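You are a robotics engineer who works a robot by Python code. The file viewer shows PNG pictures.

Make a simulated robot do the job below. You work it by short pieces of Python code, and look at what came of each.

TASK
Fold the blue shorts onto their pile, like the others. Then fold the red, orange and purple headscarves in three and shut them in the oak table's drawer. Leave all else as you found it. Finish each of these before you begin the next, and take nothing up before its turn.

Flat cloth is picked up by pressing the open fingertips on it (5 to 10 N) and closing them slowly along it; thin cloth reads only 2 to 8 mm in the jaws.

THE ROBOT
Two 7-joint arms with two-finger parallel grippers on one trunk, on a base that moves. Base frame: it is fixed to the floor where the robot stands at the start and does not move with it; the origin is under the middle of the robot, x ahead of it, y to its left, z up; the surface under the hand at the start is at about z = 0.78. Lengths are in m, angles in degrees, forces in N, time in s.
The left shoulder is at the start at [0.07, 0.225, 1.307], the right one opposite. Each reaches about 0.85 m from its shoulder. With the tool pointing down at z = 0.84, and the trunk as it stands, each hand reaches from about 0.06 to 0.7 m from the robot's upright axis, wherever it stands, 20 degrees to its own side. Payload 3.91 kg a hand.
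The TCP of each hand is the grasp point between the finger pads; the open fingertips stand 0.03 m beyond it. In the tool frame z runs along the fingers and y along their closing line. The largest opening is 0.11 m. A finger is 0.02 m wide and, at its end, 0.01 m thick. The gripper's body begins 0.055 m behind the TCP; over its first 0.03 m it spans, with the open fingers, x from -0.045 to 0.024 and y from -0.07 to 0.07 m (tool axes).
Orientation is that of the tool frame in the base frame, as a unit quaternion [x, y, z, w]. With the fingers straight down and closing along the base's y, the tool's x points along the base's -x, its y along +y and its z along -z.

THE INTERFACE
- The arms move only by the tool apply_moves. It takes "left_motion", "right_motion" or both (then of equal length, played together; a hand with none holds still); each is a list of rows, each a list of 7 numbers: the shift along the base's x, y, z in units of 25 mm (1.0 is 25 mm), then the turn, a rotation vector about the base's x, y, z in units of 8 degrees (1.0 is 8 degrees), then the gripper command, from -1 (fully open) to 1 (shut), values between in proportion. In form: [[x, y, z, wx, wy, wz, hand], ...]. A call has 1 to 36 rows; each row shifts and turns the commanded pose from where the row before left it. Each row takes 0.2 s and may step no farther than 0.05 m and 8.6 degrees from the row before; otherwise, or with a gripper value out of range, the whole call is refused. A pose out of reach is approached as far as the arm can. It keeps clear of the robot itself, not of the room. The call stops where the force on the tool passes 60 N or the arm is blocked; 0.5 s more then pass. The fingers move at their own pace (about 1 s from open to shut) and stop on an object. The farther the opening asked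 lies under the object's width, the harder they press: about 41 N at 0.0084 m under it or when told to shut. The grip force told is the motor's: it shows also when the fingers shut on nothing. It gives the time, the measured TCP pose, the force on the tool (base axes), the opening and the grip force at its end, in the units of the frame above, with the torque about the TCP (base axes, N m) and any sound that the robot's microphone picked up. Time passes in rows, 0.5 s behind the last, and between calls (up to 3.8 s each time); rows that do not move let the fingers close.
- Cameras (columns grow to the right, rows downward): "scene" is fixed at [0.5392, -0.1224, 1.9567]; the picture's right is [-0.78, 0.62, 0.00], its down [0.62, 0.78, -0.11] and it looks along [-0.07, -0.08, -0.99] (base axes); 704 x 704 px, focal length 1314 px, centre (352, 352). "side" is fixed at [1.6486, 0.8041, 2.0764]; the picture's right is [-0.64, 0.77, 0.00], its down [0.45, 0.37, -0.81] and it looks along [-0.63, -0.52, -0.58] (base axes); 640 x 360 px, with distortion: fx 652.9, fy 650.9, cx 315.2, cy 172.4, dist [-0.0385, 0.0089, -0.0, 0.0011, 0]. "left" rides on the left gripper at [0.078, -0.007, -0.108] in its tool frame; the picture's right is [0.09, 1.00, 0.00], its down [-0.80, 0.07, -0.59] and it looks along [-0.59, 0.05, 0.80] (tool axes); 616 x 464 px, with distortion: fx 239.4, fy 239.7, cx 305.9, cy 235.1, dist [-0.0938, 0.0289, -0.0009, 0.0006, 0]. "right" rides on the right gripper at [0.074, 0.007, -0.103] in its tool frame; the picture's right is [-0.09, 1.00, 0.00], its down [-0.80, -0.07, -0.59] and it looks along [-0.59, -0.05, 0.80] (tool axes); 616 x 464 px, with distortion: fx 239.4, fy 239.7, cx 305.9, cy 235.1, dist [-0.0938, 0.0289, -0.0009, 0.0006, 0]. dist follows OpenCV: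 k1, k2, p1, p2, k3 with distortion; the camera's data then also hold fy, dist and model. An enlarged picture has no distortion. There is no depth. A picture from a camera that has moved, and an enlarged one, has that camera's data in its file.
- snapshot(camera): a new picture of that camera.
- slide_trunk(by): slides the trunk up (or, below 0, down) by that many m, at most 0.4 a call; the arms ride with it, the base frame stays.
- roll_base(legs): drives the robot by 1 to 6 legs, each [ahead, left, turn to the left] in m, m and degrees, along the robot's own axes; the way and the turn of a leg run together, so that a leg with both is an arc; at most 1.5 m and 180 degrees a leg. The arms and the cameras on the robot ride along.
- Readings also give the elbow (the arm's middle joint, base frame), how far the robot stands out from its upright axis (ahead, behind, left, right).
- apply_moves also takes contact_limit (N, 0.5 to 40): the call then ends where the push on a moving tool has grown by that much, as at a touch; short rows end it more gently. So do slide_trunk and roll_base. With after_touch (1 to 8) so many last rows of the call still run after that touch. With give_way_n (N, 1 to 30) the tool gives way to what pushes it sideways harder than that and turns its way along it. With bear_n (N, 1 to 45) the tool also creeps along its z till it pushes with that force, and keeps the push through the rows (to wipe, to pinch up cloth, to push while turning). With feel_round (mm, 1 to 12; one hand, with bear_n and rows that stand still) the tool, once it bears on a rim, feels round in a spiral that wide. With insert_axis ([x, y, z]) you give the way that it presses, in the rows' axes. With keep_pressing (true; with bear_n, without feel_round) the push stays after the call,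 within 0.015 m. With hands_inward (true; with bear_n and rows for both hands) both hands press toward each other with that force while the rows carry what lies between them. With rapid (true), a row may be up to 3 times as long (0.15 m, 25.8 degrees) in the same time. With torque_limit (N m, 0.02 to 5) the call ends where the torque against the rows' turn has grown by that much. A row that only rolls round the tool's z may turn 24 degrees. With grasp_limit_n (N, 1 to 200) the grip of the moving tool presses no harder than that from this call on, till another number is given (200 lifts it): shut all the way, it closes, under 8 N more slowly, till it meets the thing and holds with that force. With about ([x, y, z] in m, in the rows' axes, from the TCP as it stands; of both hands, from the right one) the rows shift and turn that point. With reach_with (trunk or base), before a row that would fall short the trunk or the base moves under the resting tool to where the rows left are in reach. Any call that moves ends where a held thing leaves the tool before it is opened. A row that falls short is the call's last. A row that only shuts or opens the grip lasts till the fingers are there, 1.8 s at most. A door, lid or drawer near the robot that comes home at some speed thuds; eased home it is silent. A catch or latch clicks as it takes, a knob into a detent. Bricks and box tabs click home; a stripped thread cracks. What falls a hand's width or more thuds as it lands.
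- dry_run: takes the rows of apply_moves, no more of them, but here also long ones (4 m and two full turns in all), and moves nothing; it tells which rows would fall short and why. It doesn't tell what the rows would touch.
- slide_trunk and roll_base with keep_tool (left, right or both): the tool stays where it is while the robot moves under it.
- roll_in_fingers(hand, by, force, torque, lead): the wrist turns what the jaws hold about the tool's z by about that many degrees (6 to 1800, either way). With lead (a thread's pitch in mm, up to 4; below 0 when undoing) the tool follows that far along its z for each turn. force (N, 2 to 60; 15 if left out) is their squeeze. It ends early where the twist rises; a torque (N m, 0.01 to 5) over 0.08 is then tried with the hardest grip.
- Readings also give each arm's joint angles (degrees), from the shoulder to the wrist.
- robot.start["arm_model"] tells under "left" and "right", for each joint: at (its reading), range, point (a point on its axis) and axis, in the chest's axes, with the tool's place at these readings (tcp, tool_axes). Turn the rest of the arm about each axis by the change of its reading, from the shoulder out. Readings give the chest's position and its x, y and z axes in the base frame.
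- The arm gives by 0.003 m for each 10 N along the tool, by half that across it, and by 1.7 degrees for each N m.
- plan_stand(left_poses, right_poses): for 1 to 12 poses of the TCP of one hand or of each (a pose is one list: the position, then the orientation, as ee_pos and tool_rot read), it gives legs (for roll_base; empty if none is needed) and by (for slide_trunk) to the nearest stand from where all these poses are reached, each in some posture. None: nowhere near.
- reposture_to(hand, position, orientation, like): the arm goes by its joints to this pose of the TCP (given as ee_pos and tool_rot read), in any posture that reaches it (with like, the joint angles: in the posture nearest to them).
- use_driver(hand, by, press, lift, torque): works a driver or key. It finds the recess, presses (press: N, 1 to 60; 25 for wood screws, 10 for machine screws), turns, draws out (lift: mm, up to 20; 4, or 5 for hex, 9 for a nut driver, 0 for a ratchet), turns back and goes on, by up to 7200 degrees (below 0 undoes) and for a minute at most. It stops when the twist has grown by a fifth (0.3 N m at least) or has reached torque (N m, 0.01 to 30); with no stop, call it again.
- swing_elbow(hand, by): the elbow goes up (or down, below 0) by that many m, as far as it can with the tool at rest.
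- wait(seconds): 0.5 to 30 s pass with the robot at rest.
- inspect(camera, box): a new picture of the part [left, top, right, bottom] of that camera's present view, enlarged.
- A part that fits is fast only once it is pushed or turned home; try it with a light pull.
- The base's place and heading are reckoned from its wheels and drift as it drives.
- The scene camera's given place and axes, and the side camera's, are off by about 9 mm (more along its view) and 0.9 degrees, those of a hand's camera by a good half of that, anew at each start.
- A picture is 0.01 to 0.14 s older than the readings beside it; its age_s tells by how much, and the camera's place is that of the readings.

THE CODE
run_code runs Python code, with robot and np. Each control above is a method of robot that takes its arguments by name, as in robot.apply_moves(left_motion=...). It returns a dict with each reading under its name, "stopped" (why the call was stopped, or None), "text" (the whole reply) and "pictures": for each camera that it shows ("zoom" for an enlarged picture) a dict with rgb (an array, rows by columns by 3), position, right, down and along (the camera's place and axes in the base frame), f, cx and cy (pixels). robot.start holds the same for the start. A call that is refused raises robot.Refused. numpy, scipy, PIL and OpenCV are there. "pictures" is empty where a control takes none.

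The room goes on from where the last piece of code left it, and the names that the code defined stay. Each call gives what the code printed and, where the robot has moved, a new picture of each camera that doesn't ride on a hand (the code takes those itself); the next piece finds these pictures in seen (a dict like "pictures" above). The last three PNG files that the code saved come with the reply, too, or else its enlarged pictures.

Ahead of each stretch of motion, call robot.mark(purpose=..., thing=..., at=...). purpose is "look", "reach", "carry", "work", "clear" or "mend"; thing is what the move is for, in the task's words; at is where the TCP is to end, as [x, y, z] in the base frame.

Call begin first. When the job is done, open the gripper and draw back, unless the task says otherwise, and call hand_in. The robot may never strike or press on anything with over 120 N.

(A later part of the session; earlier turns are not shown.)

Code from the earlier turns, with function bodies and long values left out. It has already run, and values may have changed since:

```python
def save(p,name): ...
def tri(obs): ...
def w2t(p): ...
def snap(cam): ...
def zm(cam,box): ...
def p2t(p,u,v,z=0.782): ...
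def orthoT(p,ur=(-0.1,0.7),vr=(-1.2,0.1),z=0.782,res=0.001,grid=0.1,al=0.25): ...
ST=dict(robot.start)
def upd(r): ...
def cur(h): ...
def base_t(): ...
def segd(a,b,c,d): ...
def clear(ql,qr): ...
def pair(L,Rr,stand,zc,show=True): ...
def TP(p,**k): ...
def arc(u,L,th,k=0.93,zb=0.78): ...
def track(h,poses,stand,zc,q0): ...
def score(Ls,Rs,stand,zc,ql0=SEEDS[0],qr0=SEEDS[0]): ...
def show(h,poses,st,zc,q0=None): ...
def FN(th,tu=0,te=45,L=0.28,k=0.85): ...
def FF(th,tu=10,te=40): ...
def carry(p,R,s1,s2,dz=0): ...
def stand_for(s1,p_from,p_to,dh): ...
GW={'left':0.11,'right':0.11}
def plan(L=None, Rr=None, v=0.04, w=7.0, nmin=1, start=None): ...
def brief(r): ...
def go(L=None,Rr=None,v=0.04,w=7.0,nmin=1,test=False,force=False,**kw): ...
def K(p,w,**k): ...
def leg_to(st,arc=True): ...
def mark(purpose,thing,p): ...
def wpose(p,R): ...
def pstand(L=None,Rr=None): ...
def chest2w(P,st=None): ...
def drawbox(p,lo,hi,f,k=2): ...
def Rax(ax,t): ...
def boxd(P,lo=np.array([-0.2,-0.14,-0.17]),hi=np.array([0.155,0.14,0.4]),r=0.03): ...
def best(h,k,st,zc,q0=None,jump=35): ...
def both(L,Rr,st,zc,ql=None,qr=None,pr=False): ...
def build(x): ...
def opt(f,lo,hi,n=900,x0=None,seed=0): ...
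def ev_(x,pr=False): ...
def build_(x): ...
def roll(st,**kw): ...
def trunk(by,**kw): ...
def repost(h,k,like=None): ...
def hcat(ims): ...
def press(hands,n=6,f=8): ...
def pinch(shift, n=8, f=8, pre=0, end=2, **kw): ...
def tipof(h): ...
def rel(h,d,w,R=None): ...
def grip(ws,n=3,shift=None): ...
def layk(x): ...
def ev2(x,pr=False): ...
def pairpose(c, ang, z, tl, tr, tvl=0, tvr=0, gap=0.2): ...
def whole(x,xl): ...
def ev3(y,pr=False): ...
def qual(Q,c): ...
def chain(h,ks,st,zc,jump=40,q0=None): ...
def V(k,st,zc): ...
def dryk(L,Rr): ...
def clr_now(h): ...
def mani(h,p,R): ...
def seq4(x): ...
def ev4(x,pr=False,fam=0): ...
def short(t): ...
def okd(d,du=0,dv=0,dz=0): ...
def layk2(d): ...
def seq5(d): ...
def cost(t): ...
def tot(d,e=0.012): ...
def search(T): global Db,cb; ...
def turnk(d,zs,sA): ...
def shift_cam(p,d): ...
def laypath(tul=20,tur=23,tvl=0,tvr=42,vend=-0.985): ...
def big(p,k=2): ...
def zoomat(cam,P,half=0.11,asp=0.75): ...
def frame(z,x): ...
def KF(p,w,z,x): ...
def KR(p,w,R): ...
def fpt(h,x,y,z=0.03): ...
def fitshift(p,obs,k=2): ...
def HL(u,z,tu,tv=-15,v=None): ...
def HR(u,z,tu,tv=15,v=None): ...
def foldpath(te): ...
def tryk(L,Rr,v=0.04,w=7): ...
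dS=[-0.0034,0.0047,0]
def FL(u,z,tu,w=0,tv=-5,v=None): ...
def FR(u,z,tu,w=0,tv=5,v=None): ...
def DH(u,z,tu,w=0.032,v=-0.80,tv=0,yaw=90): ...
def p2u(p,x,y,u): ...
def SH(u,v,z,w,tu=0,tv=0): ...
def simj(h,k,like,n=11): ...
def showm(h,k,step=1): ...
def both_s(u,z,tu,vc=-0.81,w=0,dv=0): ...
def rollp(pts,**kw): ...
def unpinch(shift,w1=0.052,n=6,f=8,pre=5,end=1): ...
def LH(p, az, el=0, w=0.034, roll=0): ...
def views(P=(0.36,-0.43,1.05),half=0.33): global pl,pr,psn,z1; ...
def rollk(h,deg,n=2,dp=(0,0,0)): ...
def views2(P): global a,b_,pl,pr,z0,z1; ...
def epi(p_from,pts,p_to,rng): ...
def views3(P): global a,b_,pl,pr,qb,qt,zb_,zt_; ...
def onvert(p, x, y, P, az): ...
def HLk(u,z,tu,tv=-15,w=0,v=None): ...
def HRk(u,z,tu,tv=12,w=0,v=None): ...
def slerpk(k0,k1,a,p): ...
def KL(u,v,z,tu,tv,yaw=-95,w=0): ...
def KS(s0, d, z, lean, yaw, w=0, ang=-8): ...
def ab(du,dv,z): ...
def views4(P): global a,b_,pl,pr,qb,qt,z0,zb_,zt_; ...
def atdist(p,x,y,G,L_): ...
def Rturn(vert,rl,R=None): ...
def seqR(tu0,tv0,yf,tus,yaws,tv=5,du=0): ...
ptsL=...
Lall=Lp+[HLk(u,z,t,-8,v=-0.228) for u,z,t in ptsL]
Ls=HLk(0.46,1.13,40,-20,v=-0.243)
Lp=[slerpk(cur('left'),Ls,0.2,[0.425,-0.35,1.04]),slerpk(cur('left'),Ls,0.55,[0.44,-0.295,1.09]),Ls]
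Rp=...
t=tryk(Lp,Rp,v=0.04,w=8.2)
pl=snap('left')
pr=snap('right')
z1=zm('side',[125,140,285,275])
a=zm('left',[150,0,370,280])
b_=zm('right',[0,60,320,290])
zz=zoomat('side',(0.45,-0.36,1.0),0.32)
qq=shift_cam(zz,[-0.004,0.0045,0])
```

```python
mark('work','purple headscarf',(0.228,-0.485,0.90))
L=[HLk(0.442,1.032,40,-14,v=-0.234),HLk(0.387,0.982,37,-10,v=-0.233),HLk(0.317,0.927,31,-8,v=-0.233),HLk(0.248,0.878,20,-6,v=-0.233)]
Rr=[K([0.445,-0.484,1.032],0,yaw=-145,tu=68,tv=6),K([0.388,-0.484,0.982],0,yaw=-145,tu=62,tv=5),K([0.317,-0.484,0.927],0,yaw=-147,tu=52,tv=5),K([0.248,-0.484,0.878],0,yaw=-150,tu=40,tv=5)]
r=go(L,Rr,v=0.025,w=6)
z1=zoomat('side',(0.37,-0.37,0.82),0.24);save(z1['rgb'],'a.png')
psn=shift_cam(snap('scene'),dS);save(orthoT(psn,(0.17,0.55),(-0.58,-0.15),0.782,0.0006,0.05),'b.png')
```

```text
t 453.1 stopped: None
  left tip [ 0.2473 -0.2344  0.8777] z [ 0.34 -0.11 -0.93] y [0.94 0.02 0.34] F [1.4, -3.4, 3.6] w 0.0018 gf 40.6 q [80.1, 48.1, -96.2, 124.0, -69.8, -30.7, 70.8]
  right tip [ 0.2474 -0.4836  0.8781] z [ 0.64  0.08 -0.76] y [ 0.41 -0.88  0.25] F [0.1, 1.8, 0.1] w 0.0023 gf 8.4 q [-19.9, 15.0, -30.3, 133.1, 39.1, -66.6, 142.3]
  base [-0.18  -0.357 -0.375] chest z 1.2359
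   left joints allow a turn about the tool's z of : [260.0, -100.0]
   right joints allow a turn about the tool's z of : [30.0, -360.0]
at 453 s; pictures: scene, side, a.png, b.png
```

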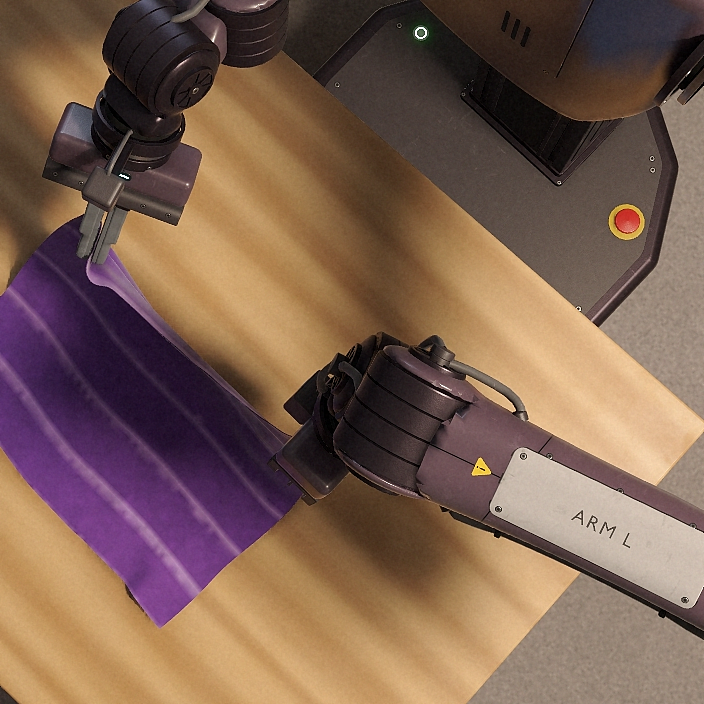

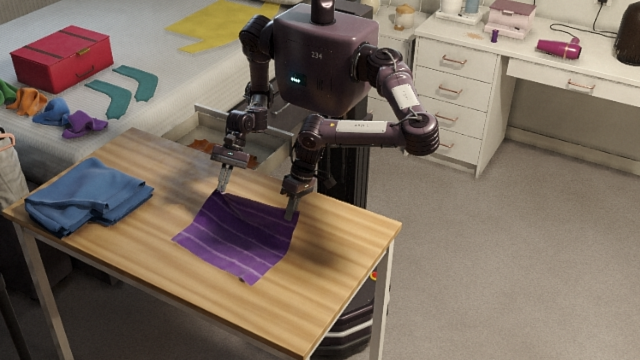

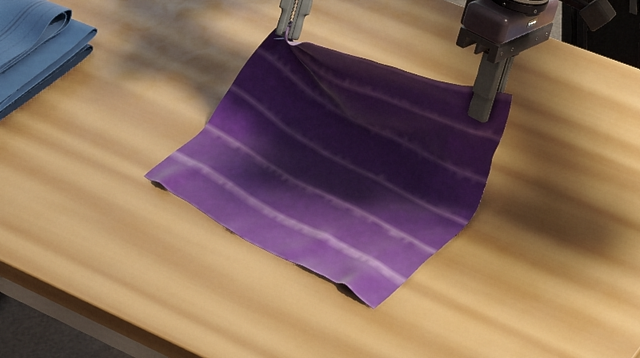

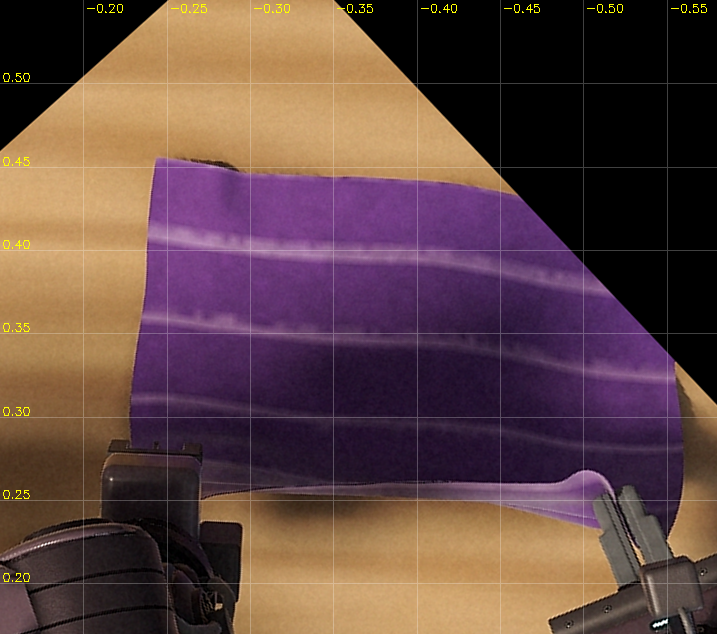

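```python
print('right tip in scene',p2t(psn,97,258,0.878).round(4),tipof('right').round(4))
q=shift_cam(z1,[-0.004,0.0045,0]);print('far corners',p2t(q,372,307,0.783).round(4),p2t(q,145,177,0.784).round(4))
mark('work','purple headscarf',(0.302,-0.512,0.82))
L=[KL(0.246,-0.247,0.862,12,-5,yaw=-93),KL(0.283,-0.258,0.85,2,-4,yaw=-95),KL(0.308,-0.263,0.82,-8,-3,yaw=-96),KL(0.318,-0.264,0.791,-14,-2,yaw=-96)]
Rr=[KL(0.232,-0.496,0.862,28,5,yaw=-155),KL(0.266,-0.506,0.852,15,5,yaw=-162),KL(0.292,-0.511,0.822,6,4,yaw=-168),KL(0.303,-0.5125,0.791,2,3,yaw=-172)]
r=go(L,Rr,v=0.016,w=5)
z1=zoomat('side',(0.33,-0.39,0.8),0.22);save(z1['rgb'],'a.png')
pl=snap('left');pr=snap('right')
psn=shift_cam(snap('scene'),dS)
save(np.concatenate([orthoT(psn,(0.17,0.5),(-0.62,-0.17),0.785,0.0008,0.05),orthoT(pr,(0.17,0.5),(-0.62,-0.17),0.783,0.0008,0.05)],1),'b.png')
save(np.concatenate([pl['rgb'],pr['rgb']],1),'c.png')
```

```text
right tip in scene [ 0.2479 -0.4864  0.878 ] [ 0.2474 -0.4836  0.8781]
far corners [ 0.4576 -0.243   0.783 ] [ 0.4224 -0.5537  0.784 ]
t 456.2 stopped: None
  left tip [ 0.3183 -0.2641  0.7914] z [-0.24 -0.03 -0.97] y [ 0.97 -0.11 -0.23] F [2.3, -1.3, 3.0] w 0.0018 gf 40.6 q [83.2, 12.9, -111.8, 61.7, -73.5, 16.6, 44.2]
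  right tip [ 0.3036 -0.5132  0.7914] z [ 0.04  0.05 -1.  ] y [ 0.14 -0.99 -0.05] F [-0.2, 2.3, 0.6] w 0.0023 gf 7.7 q [10.6, 3.7, -19.8, 95.1, 40.7, -103.9, 151.1]
  base [-0.18  -0.357 -0.375] chest z 1.2363
   left joints allow a turn about the tool's z of : [240.0, -130.0]
   right joints allow a turn about the tool's z of : [40.0, -160.0]
at 456 s; pictures: scene, side, a.png, b.png, c.png
```

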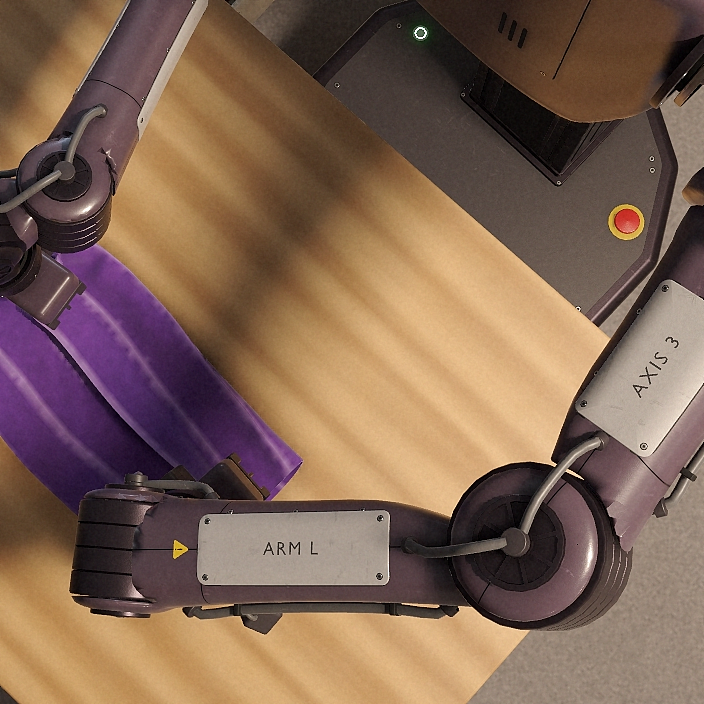

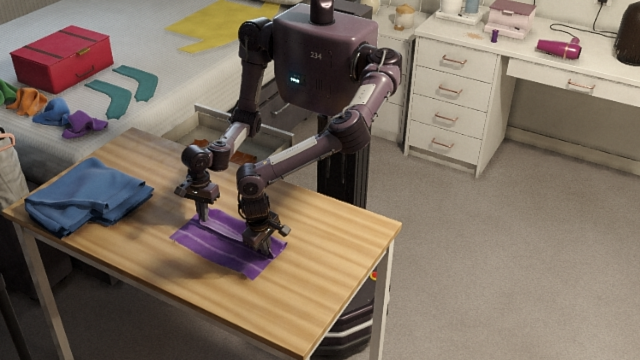

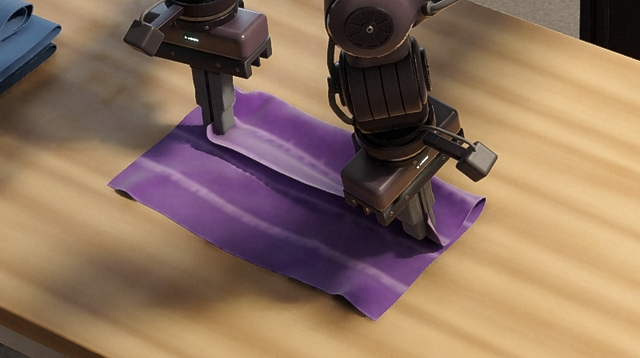

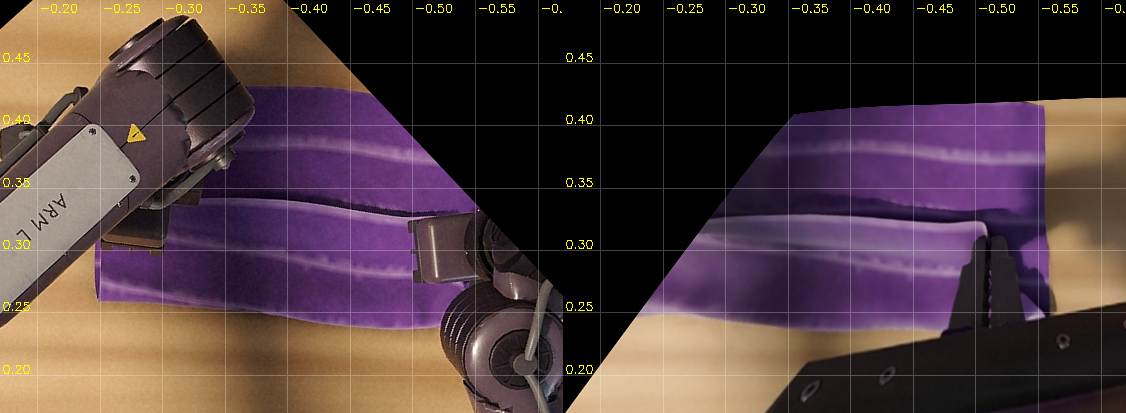

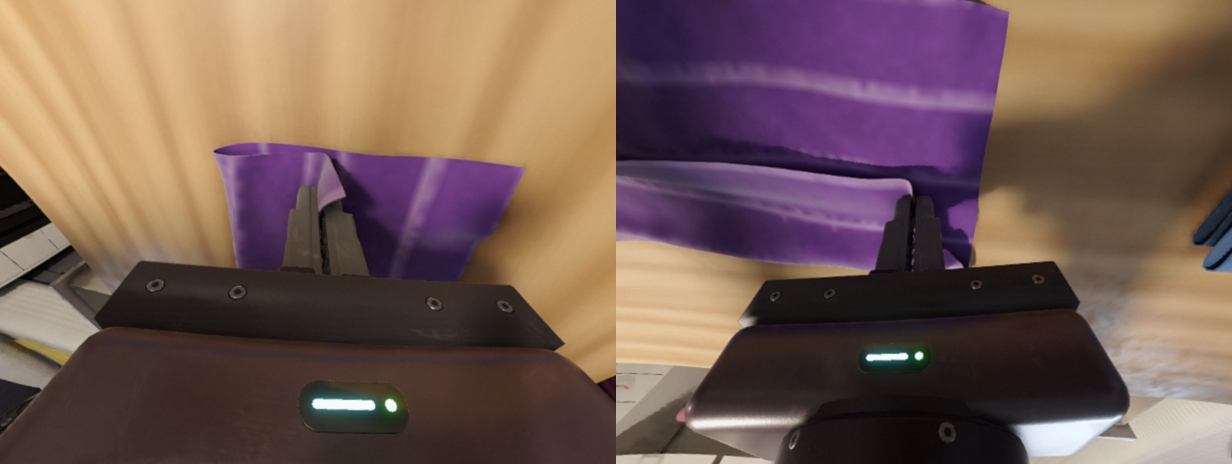

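```python
L=[KL(0.345,-0.267,0.803,-14,-2,yaw=-96,w=0.022),KL(0.375,-0.268,0.826,-6,-2,yaw=-95,w=0.03),KL(0.412,-0.268,0.835,2,-2,yaw=-94,w=0.044)]
Rr=[KL(0.307,-0.535,0.825,2,2,yaw=-170,w=0.046),KL(0.345,-0.537,0.845,3,2,yaw=-135,w=0.046),KL(0.39,-0.535,0.835,3,2,yaw=-94,w=0.044)]
t=tryk(L+[KL(0.412,-0.268,0.781,0,0,yaw=-94),KL(0.36,-0.264,0.84,18,0,yaw=-94),KL(0.30,-0.26,0.80,40,0,yaw=-94)],Rr+[KL(0.39,-0.535,0.781,0,0,yaw=-94),KL(0.34,-0.531,0.84,18,0,yaw=-94),KL(0.28,-0.527,0.80,40,0,yaw=-94)],v=0.04,w=8);print(t)
if 'every' in t:
    mark('clear','purple headscarf',(0.39,-0.535,0.865))
    r=grip({'left':0.02,'right':0.044},n=4,shift={'left':[0.004,0,0.003],'right':[0.001,-0.02,0.001]})
    r=go(L,Rr,v=0.025,w=7.5)
z1=zoomat('side',(0.34,-0.4,0.8),0.21);save(z1['rgb'],'a.png')
pl=snap('left');pr=snap('right')
a=zm('left',[158,70,458,295]); b_=zm('right',[158,70,458,295])
save(np.concatenate([a['rgb'],b_['rgb']],1),'b.png')
psn=shift_cam(snap('scene'),dS)
save(orthoT(psn,(0.17,0.5),(-0.62,-0.17),0.785,0.0006,0.05),'c.png')
```

```text
every row is in reach
t 458.0 stopped: None
  left tip [ 0.3223 -0.2624  0.7944] z [-0.24 -0.03 -0.97] y [ 0.97 -0.11 -0.23] F [2.2, -1.3, 1.7] w 0.0198 gf 0.0 q [83.5, 12.6, -111.9, 60.7, -73.9, 17.2, 43.4]
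  right tip [ 0.3052 -0.5335  0.7912] z [ 0.03  0.05 -1.  ] y [ 0.14 -0.99 -0.05] F [1.1, 1.5, 1.4] w 0.0437 gf 0.2 q [10.2, 4.1, -16.7, 95.2, 40.2, -104.2, 148.4]
  base [-0.18  -0.357 -0.375] chest z 1.2362
   left joints allow a turn about the tool's z of : [240.0, -130.0]
   right joints allow a turn about the tool's z of : [50.0, -160.0]
t 461.3 stopped: None
  left tip [ 0.4125 -0.2674  0.8346] z [ 0.03 -0.04 -1.  ] y [ 1.   -0.08  0.04] F [0.5, -0.6, 2.8] w 0.0426 gf 0.1 q [89.4, 12.2, -112.8, 59.6, -66.6, 10.7, 45.9]
  right tip [ 0.3892 -0.5336  0.8354] z [ 0.05  0.04 -1.  ] y [ 1.   -0.07  0.05] F [0.1, 1.8, -0.3] w 0.0437 gf 0.2 q [23.9, -2.1, -6.0, 83.5, 8.9, -104.3, 91.6]
  base [-0.18  -0.357 -0.375] chest z 1.235
   left joints allow a turn about the tool's z of : [240.0, -140.0]
   right joints allow a turn about the tool's z of : [130.0, -80.0]
at 461 s; pictures: scene, side, a.png, b.png, c.png
```

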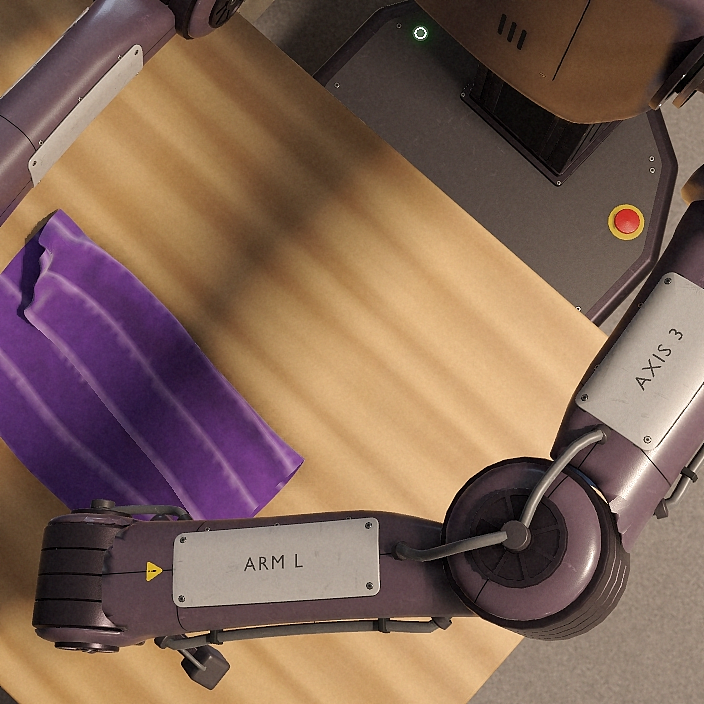

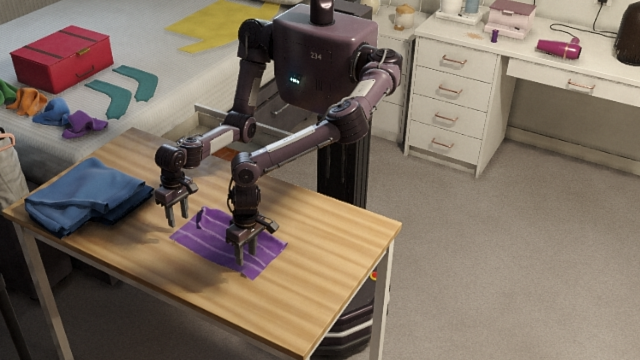

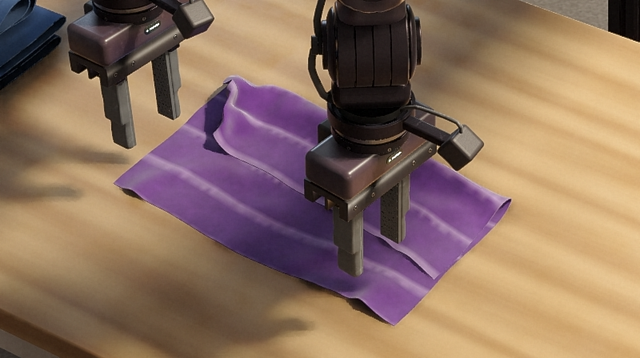

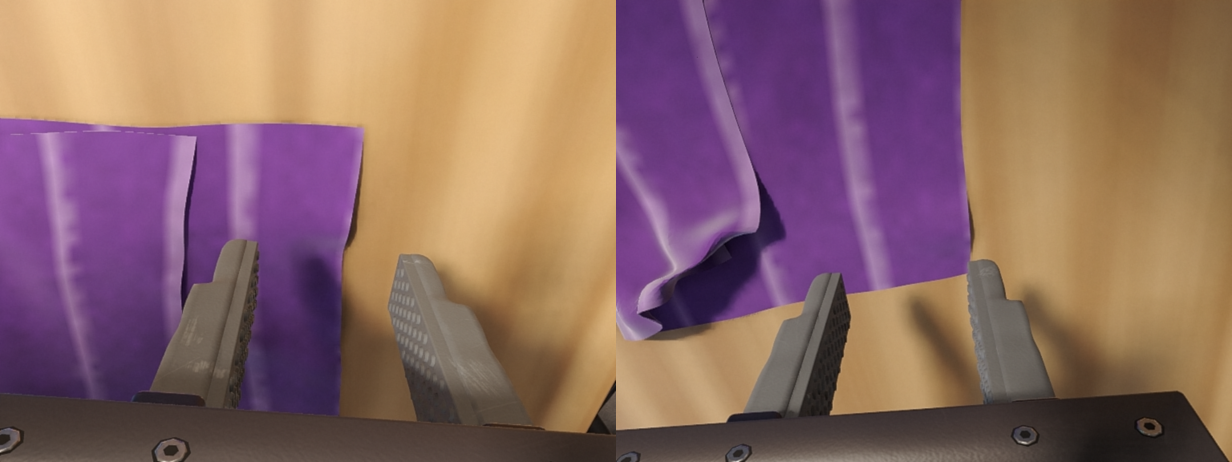

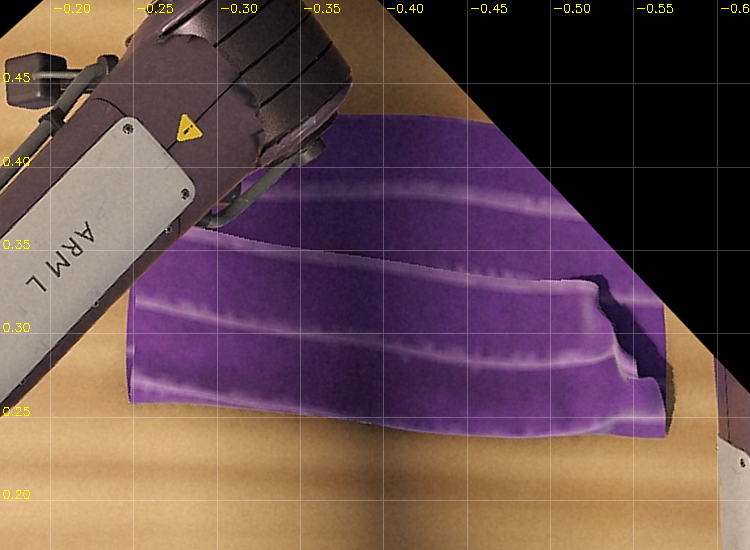

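```python
print('flap L',p2t(a,196,137,0.785).round(4),p2t(a,184,280,0.785).round(4),'far L',p2t(a,363,127,0.783).round(4),p2t(a,343,260,0.782).round(4),'far R',p2t(b_,970-616,274,0.783).round(4),p2t(b_,965-616,150,0.782).round(4),'side R',p2t(b_,880-616,291,0.782).round(4))
mark('mend','purple headscarf',(0.365,-0.28,0.813))
r=go([KL(0.385,-0.278,0.812,0,0,yaw=-94,w=0.042),KL(0.376,-0.282,0.7865,0,0,yaw=-94,w=0.042)],None,v=0.02)
r=unpinch({'left':[-0.011,0.001,0]},w1=0.064,n=4,f=8,pre=4,end=2)
a=zm('left',[158,70,458,295]);save(a['rgb'],'a.png')
psn=shift_cam(snap('scene'),dS)
save(orthoT(psn,(0.17,0.5),(-0.62,-0.17),0.785,0.0006,0.05),'c.png')
```

```text
flap L [ 0.3673 -0.2384  0.785 ] [ 0.354  -0.2986  0.785 ] far L [ 0.4281 -0.2351  0.783 ] [ 0.4245 -0.2904  0.782 ] far R [ 0.4171 -0.5567  0.783 ] [ 0.421  -0.5002  0.782 ] side R [ 0.3724 -0.5581  0.782 ]
t 462.7 stopped: None
  left tip [ 0.3749 -0.283   0.7859] z [ 0.  0. -1.] y [ 1.   -0.07  0.  ] F [2.9, -0.2, 3.7] w 0.0426 gf 0.0 q [84.3, 10.2, -113.4, 61.6, -65.6, 5.9, 50.3]
  right tip [ 0.3898 -0.5347  0.8354] z [ 0.05  0.04 -1.  ] y [ 1.   -0.07  0.05] F [-0.1, 1.6, -0.5] w 0.0437 gf 0.1 q [24.0, -2.1, -5.9, 83.3, 8.9, -104.2, 91.6]
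  base [-0.18  -0.357 -0.375] chest z 1.235
   left joints allow a turn about the tool's z of : [240.0, -140.0]
t 464.8 stopped: None
  left tip [ 0.3655 -0.2818  0.7811] z [-0.  0. -1.] y [ 1.   -0.07 -0.  ] F [4.9, -1.1, 9.2] w 0.0637 gf 0.1 q [83.7, 11.3, -113.1, 63.8, -65.4, 4.7, 51.2]
  right tip [ 0.3895 -0.5346  0.8354] z [ 0.05  0.04 -1.  ] y [ 1.   -0.07  0.05] F [-0.1, 1.6, -0.4] w 0.0437 gf 0.1 q [24.0, -2.1, -5.9, 83.3, 8.9, -104.2, 91.6]
  base [-0.18  -0.357 -0.375] chest z 1.2351
   left_mean force : [5.26, -0.46, 6.44]
   right_mean force : [-0.12, 1.53, -0.45]
   left joints allow a turn about the tool's z of : [240.0, -140.0]
at 465 s; pictures: scene, side, a.png, c.png
```

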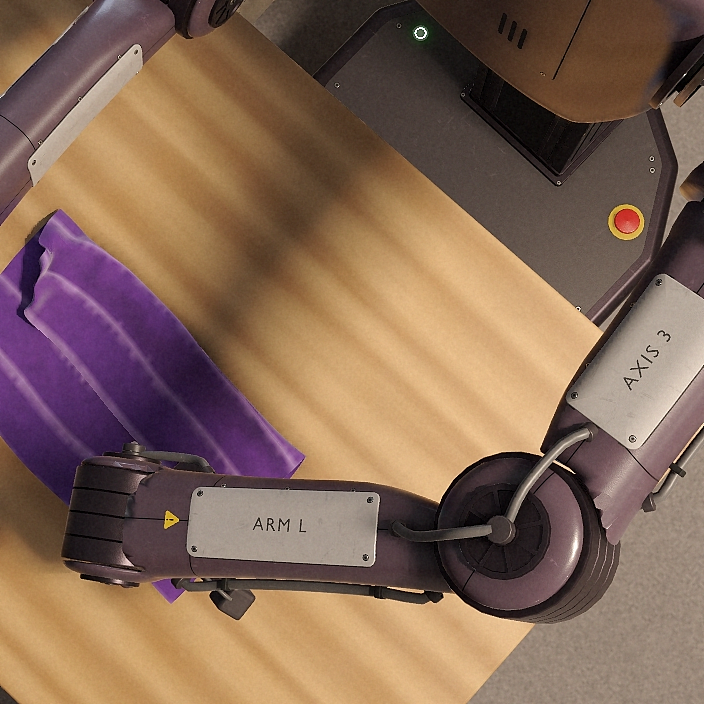

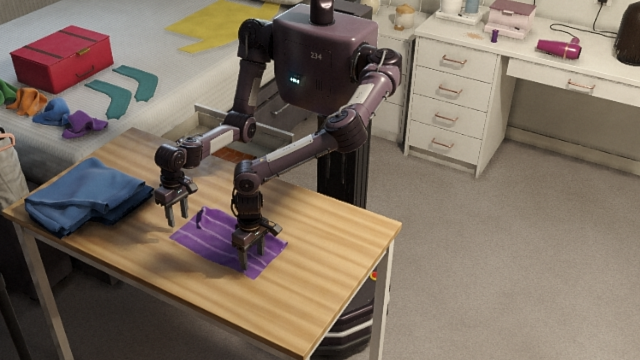

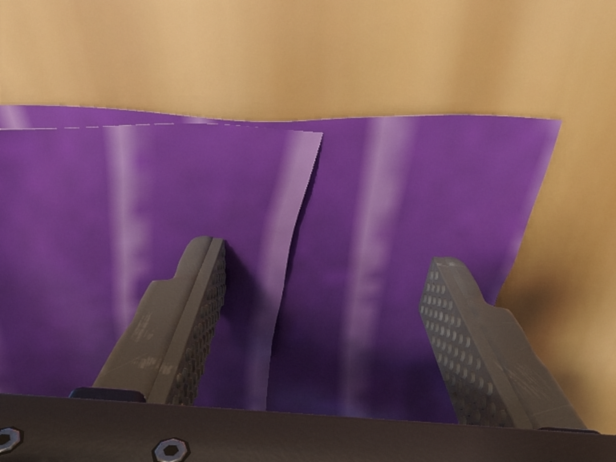

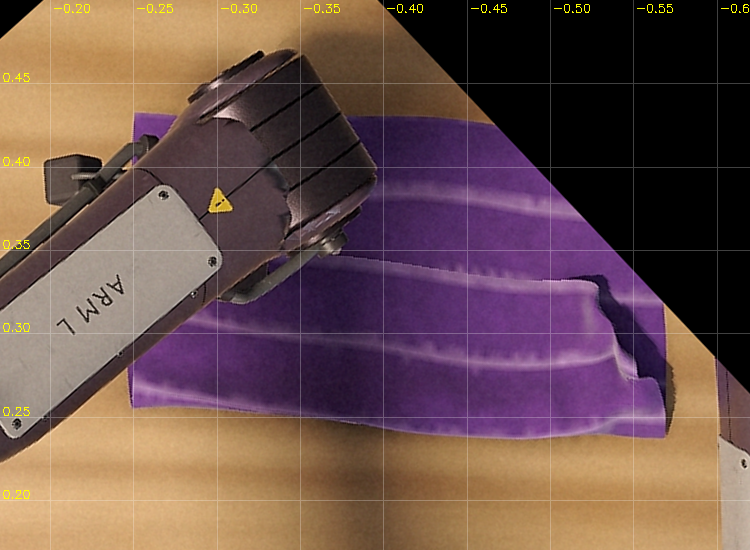

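```python
ps=shift_cam(snap('scene'),dS)
save(orthoT(ps,ur=(0.1,0.6),vr=(-0.7,-0.1),res=0.0007,grid=0.05),'a.png')
save(snap('left'),'b.png'); save(snap('right'),'c.png')
print(tipof('left'),tipof('right'),GW,base_t())
```

```text
[ 0.3654741  -0.28178589  0.78110006] [ 0.38949503 -0.53460974  0.83535772] {'left': 0.064, 'right': np.float64(0.044)} [-0.18012907 -0.35661371 -0.37500333]
at 465 s; pictures: a.png, b.png, c.png
```

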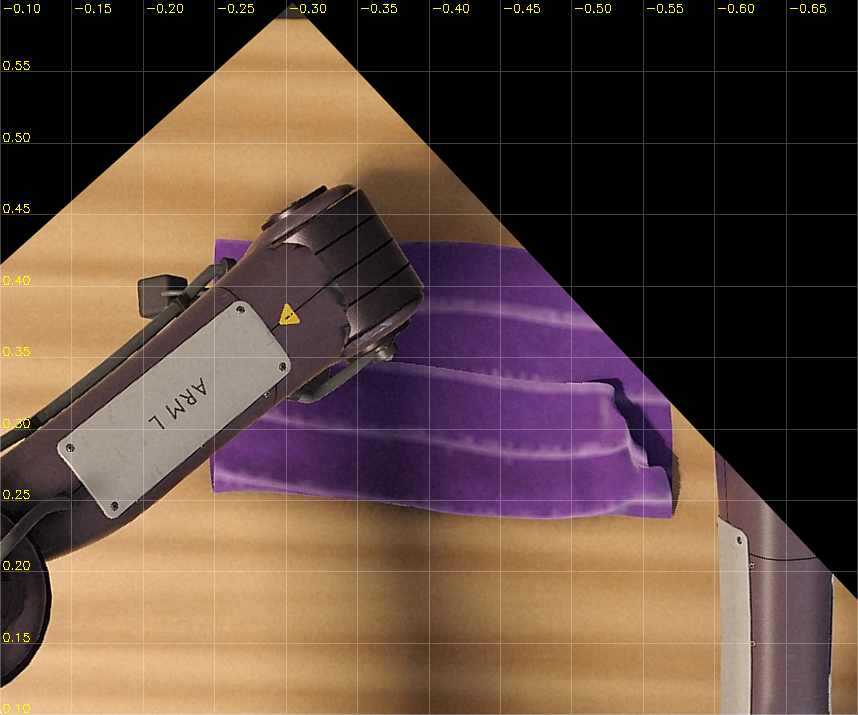

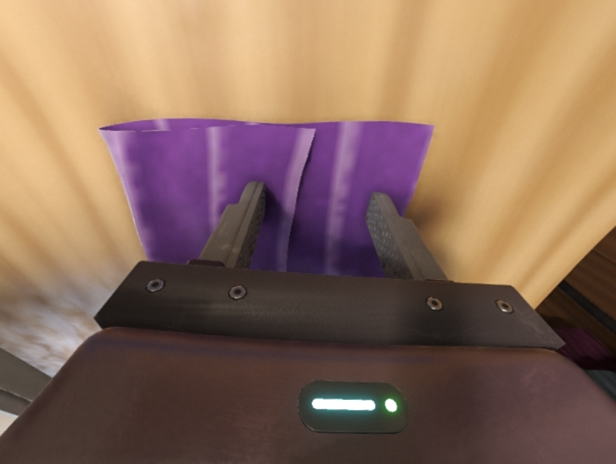

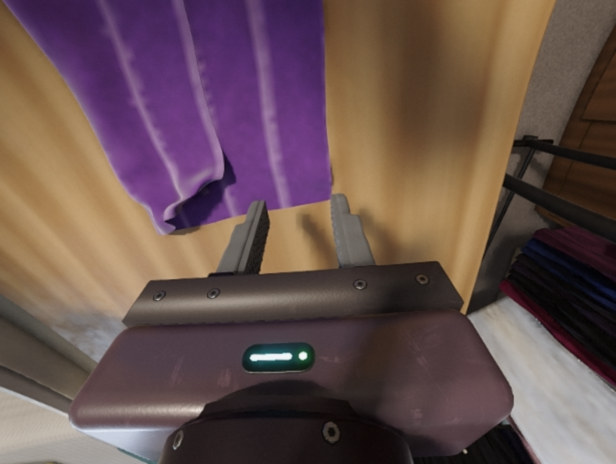

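```python
mark('reach','purple headscarf',[0.400,-0.262,0.816])
L=[KL(0.368,-0.281,0.800,0,0,yaw=-94,w=0.060),KL(0.395,-0.265,0.803,0,0,yaw=-94,w=0.045),KL(0.400,-0.262,0.787,0,0,yaw=-94,w=0.045)]
Rr=[KL(0.390,-0.535,0.822,0,0,yaw=-94,w=0.045),KL(0.390,-0.535,0.803,0,0,yaw=-94,w=0.045),KL(0.390,-0.535,0.787,0,0,yaw=-94,w=0.045)]
r=go(L,Rr,v=0.014,nmin=6)
pl=snap('left');pr=snap('right')
save(zm('left',[150,80,490,335]),'a.png');save(zm('right',[150,80,490,335]),'b.png')
```

```text
t 466.7 stopped: None
  left tip [ 0.3992 -0.2617  0.7843] z [-0. -0. -1.] y [ 1.   -0.07 -0.  ] F [2.0, 0.0, 3.6] w 0.0447 gf 0.1 q [83.7, 9.4, -114.1, 54.2, -65.4, 9.1, 44.2]
  right tip [ 0.3901 -0.5353  0.7868] z [ 0. -0. -1.] y [ 1.   -0.07  0.  ] F [1.3, 1.2, -0.5] w 0.0437 gf 0.0 q [24.5, -1.7, -7.4, 74.8, 9.2, -99.0, 91.9]
  base [-0.18  -0.357 -0.375] chest z 1.235
   left joints allow a turn about the tool's z of : [240.0, -150.0]
   right joints allow a turn about the tool's z of : [140.0, -100.0]
at 467 s; pictures: scene, side, a.png, b.png
```

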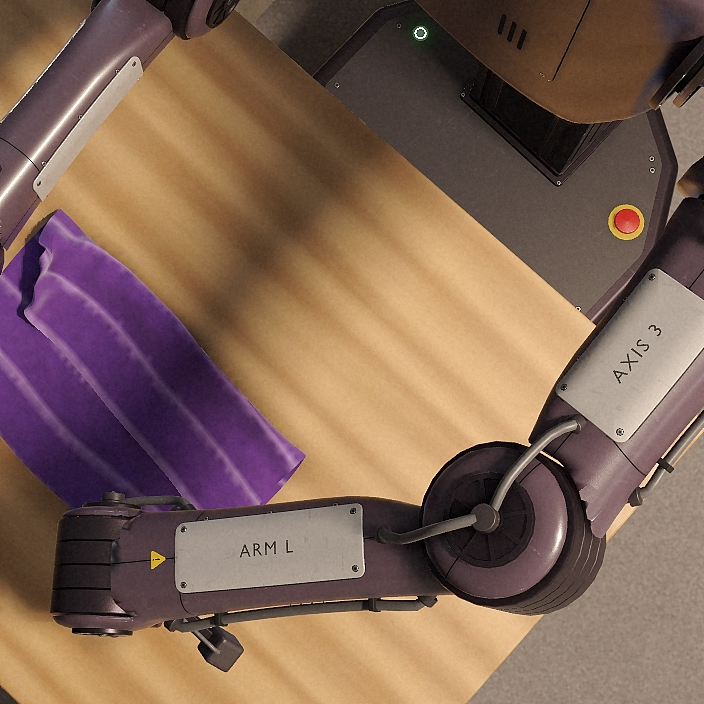

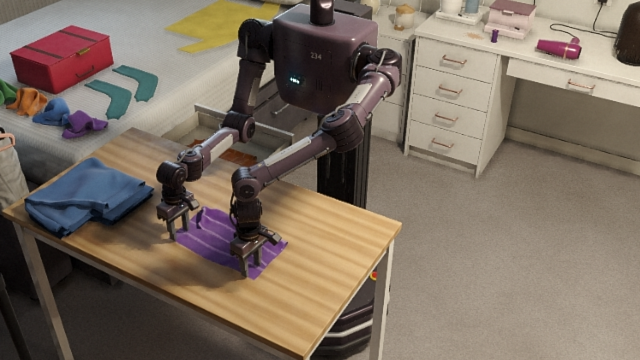

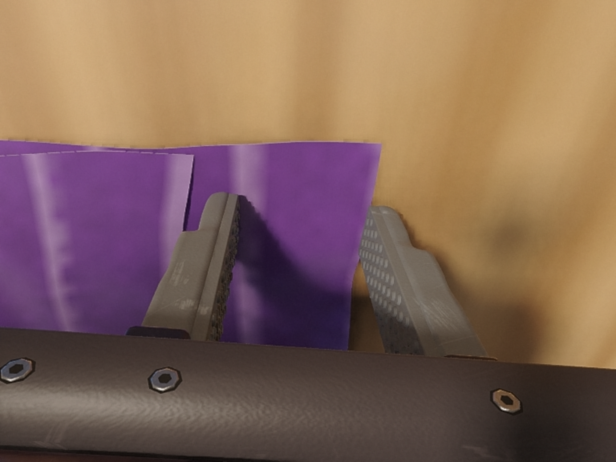

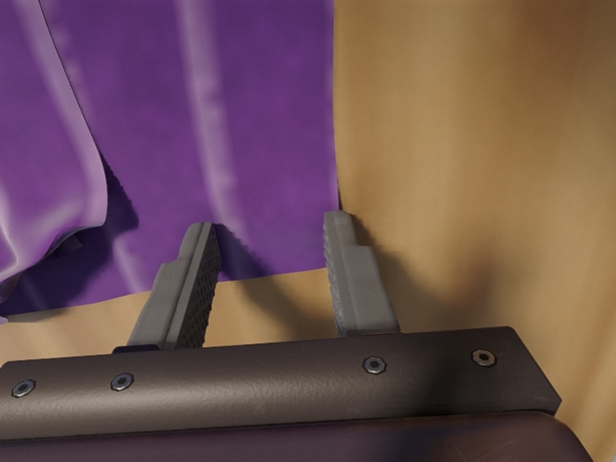

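```python
zl=zm('left',[150,80,490,335]);zr=zm('right',[150,80,490,335])
print('L edge',p2t(zl,381,144,0.782).round(4),p2t(zl,370,205,0.782).round(4),p2t(zl,352,300,0.782).round(4))
print('L flap',p2t(zl,193,155,0.785).round(4),p2t(zl,186,225,0.785).round(4))
print('L fingers',p2t(zl,372,207,0.7843).round(4),p2t(zl,397,210,0.7843).round(4),p2t(zl,241,194,0.7843).round(4),p2t(zl,212,194,0.7843).round(4))
print('R edge',p2t(zr,334,100,0.782).round(4),p2t(zr,339,205,0.782).round(4),p2t(zr,300,272,0.782).round(4))
print('R fingers',p2t(zr,326,213,0.7868).round(4),p2t(zr,349,213,0.7868).round(4),p2t(zr,214,223,0.7868).round(4),p2t(zr,190,224,0.7868).round(4))
```

```text
L edge [ 0.4243 -0.2324  0.782 ] [ 0.4239 -0.2542  0.782 ] [ 0.4226 -0.2982  0.782 ]
L flap [ 0.3631 -0.2361  0.785 ] [ 0.3575 -0.2619  0.785 ]
L fingers [ 0.4241 -0.2538  0.7843] [ 0.4332 -0.2548  0.7843] [ 0.378  -0.2498  0.7843] [ 0.3679 -0.2499  0.7843]
R edge [ 0.4209 -0.4866  0.782 ] [ 0.4197 -0.5267  0.782 ] [ 0.3997 -0.5569  0.782 ]
R fingers [ 0.4139 -0.5269  0.7868] [ 0.4229 -0.5284  0.7868] [ 0.3689 -0.5241  0.7868] [ 0.3593 -0.523   0.7868]
at 467 s; pictures: 1573_zoom.png, 1574_zoom.png
```

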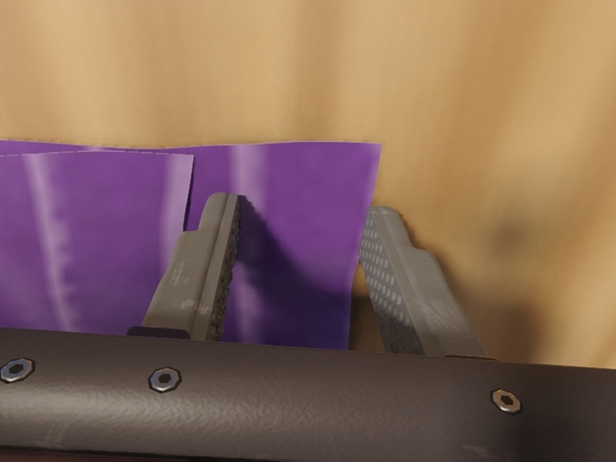

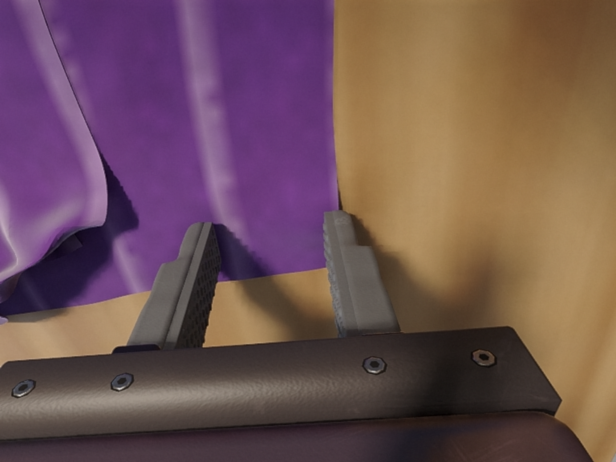

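```python
mark('reach','purple headscarf',[0.376,-0.260,0.811])
r=go([KL(0.3928,-0.2612,0.7865,0,0,yaw=-94,w=0.045)],None,v=0.01,nmin=2)
ax=np.array([np.cos(np.radians(-4)),np.sin(np.radians(-4)),0])
r=pinch({'left':-0.018*ax,'right':-0.018*ax},n=9,pre=5,end=2,f=10)
save(zm('left',[150,80,490,335]),'a.png');save(zm('right',[150,80,490,335]),'b.png')
```

```text
t 467.5 stopped: None
  left tip [ 0.3927 -0.2613  0.7864] z [ 0.  0. -1.] y [ 1.   -0.07  0.  ] F [2.0, -0.5, 1.5] w 0.0447 gf 0.1 q [84.1, 10.8, -113.6, 57.5, -65.6, 7.4, 45.7]
  right tip [ 0.3902 -0.5352  0.7869] z [ 0.01 -0.   -1.  ] y [ 1.   -0.07  0.01] F [1.3, 1.1, -0.6] w 0.0437 gf 0.0 q [24.5, -1.7, -7.4, 74.8, 9.2, -99.0, 91.9]
  base [-0.18  -0.357 -0.375] chest z 1.235
   left joints allow a turn about the tool's z of : [240.0, -150.0]
t 471.0 stopped: None
  left tip [ 0.3756 -0.2602  0.7808] z [ 0.01  0.01 -1.  ] y [ 1.   -0.07  0.01] F [4.3, 0.6, 12.3] w 0.0018 gf 38.9 q [83.4, 13.2, -112.8, 62.4, -65.4, 4.5, 48.1]
  right tip [ 0.3734 -0.5328  0.7813] z [ 0.01  0.   -1.  ] y [ 1.   -0.06  0.01] F [2.3, 1.7, 9.5] w 0.0018 gf 40.6 q [21.2, -1.5, -8.0, 78.4, 9.8, -99.0, 91.7]
  base [-0.18  -0.357 -0.375] chest z 1.2351
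   left_mean force : [4.35, 0.12, 10.96]
   right_mean force : [2.03, 1.66, 9.73]
   left joints allow a turn about the tool's z of : [240.0, -140.0]
   right joints allow a turn about the tool's z of : [140.0, -100.0]
at 471 s; pictures: scene, side, a.png, b.png
```

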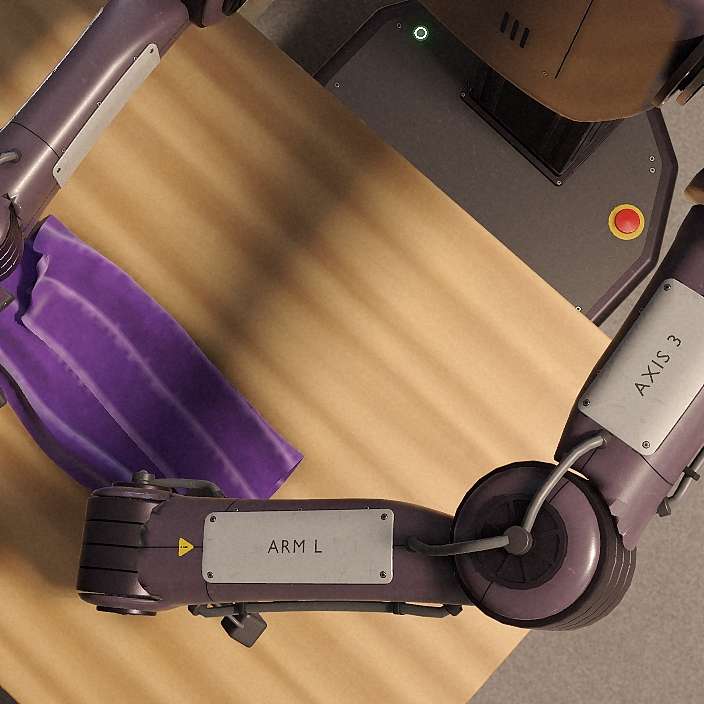

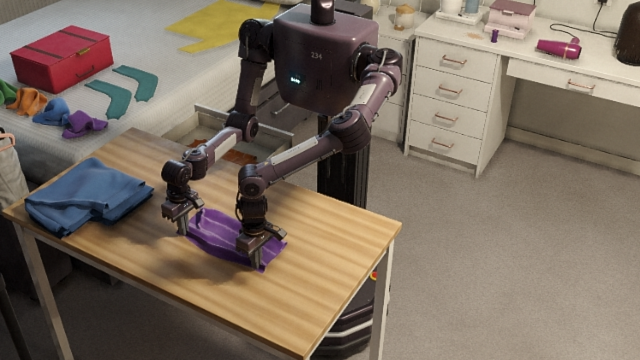

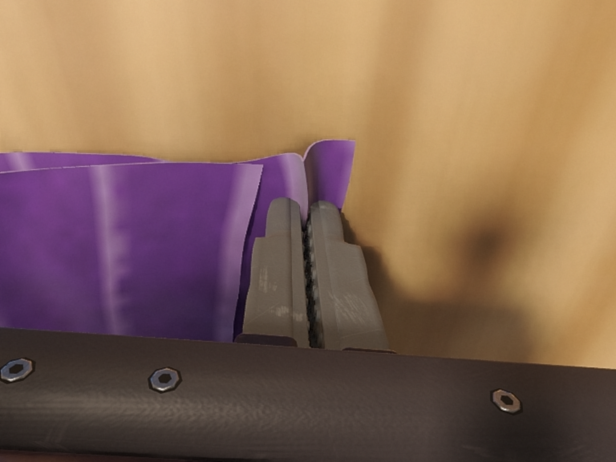

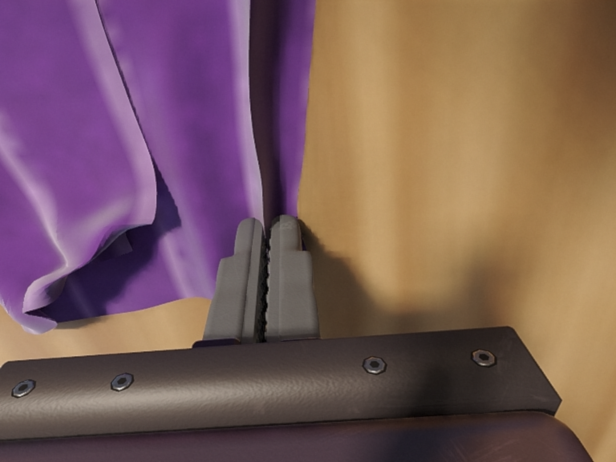

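```python
sl=tipof('left')[:2].copy();sr=tipof('right')[:2].copy()
L=[KS(sl+[0,0.001],-0.004,0.800,5,-94,ang=-4),KS(sl+[0,0.002],-0.022,0.817,18,-94,ang=-4),KS(sl+[0,0.002],-0.041,0.814,31,-94,ang=-4),KS(sl+[0,0.002],-0.050,0.799,40,-94,ang=-4)]
Rr=[KS(sr+[0,-0.001],-0.005,0.804,5,-94,ang=-4),KS(sr+[0,-0.002],-0.032,0.826,18,-94,ang=-4),KS(sr+[0,-0.002],-0.064,0.822,31,-94,ang=-4),KS(sr+[0,-0.002],-0.079,0.801,40,-94,ang=-4)]
mark('work','purple headscarf',L[-1][0])
r=go(L,Rr,v=0.012,w=4)
save(zm('left',[120,60,520,360]),'a.png');save(zm('right',[120,20,520,320]),'b.png')
save(zoomat('side',[0.33,-0.4,0.79],0.22),'c.png')
```

```text
t 474.7 stopped: None
  left tip [ 0.325  -0.2546  0.7963] z [ 0.64 -0.05 -0.77] y [ 0.77 -0.05  0.64] F [0.5, -2.0, 4.9] w 0.0018 gf 39.2 q [83.7, 33.4, -124.6, 108.7, -31.6, -51.9, 54.2]
  right tip [ 0.2929 -0.5304  0.7961] z [ 0.64 -0.04 -0.77] y [ 0.77 -0.05  0.64] F [0.7, 0.8, 0.4] w 0.0018 gf 41.2 q [-14.5, 21.0, -26.4, 116.5, 23.9, -59.2, 104.0]
  base [-0.18  -0.357 -0.375] chest z 1.2357
   left joints allow a turn about the tool's z of : [250.0, -280.0]
   right joints allow a turn about the tool's z of : [60.0, -360.0]
at 475 s; pictures: scene, side, a.png, b.png, c.png
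```

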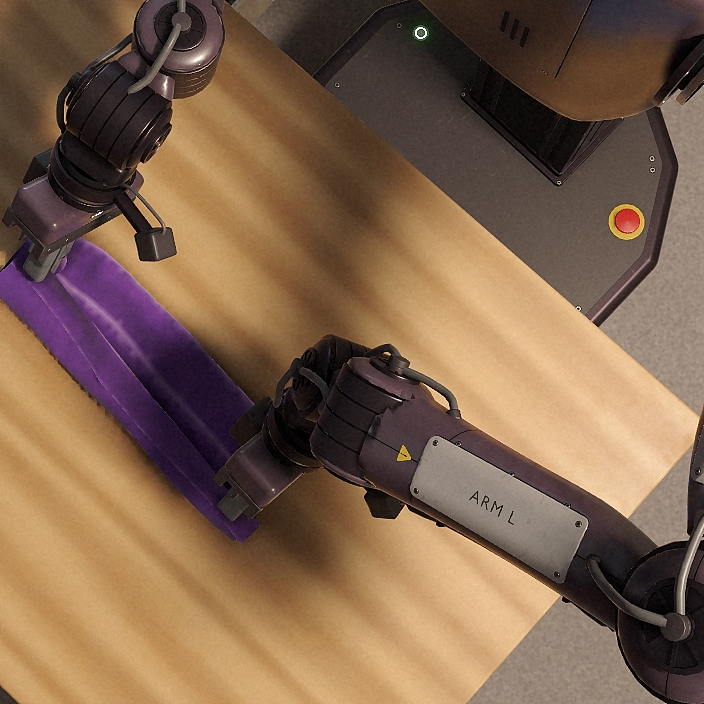

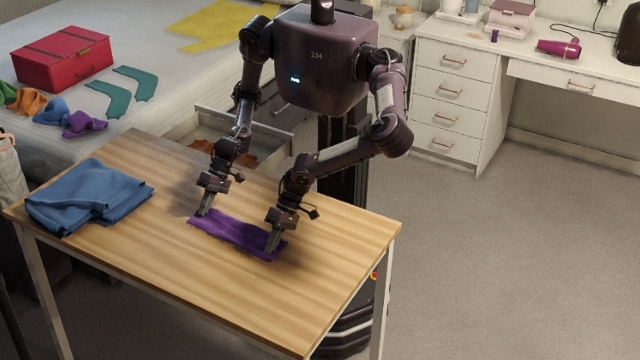

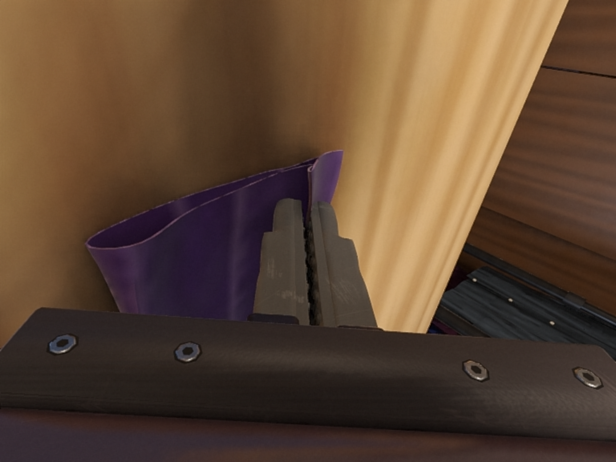

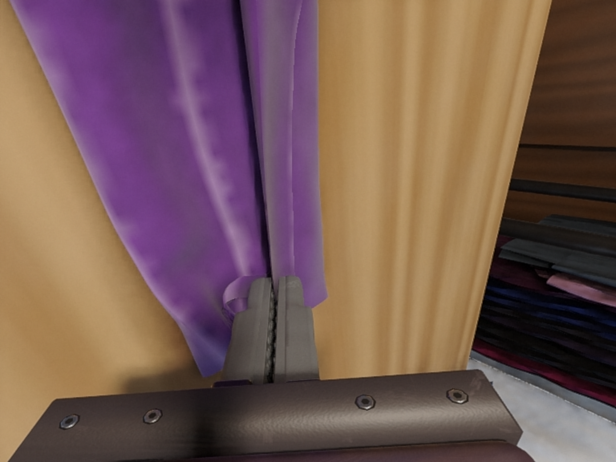

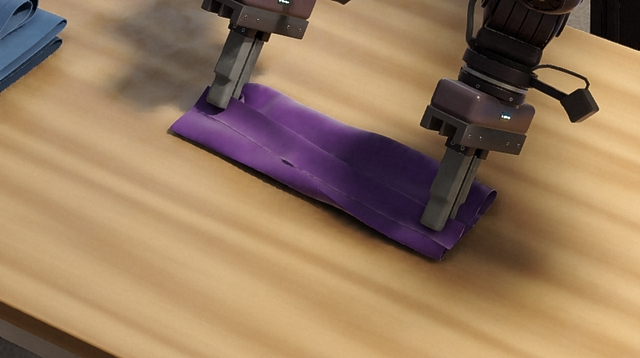

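```python
ps=shift_cam(snap('scene'),dS)
pz=shift_cam(zm('scene',[0,210,340,560]),dS)
save(orthoT(pz,ur=(0.18,0.44),vr=(-0.62,-0.18),z=0.788,res=0.0005,grid=0.05),'a.png')
save(zoomat('side',[0.33,-0.27,0.79],0.09),'b.png');save(zoomat('side',[0.31,-0.50,0.79],0.1),'c.png')
```

```text
at 475 s; pictures: a.png, b.png, c.png
```

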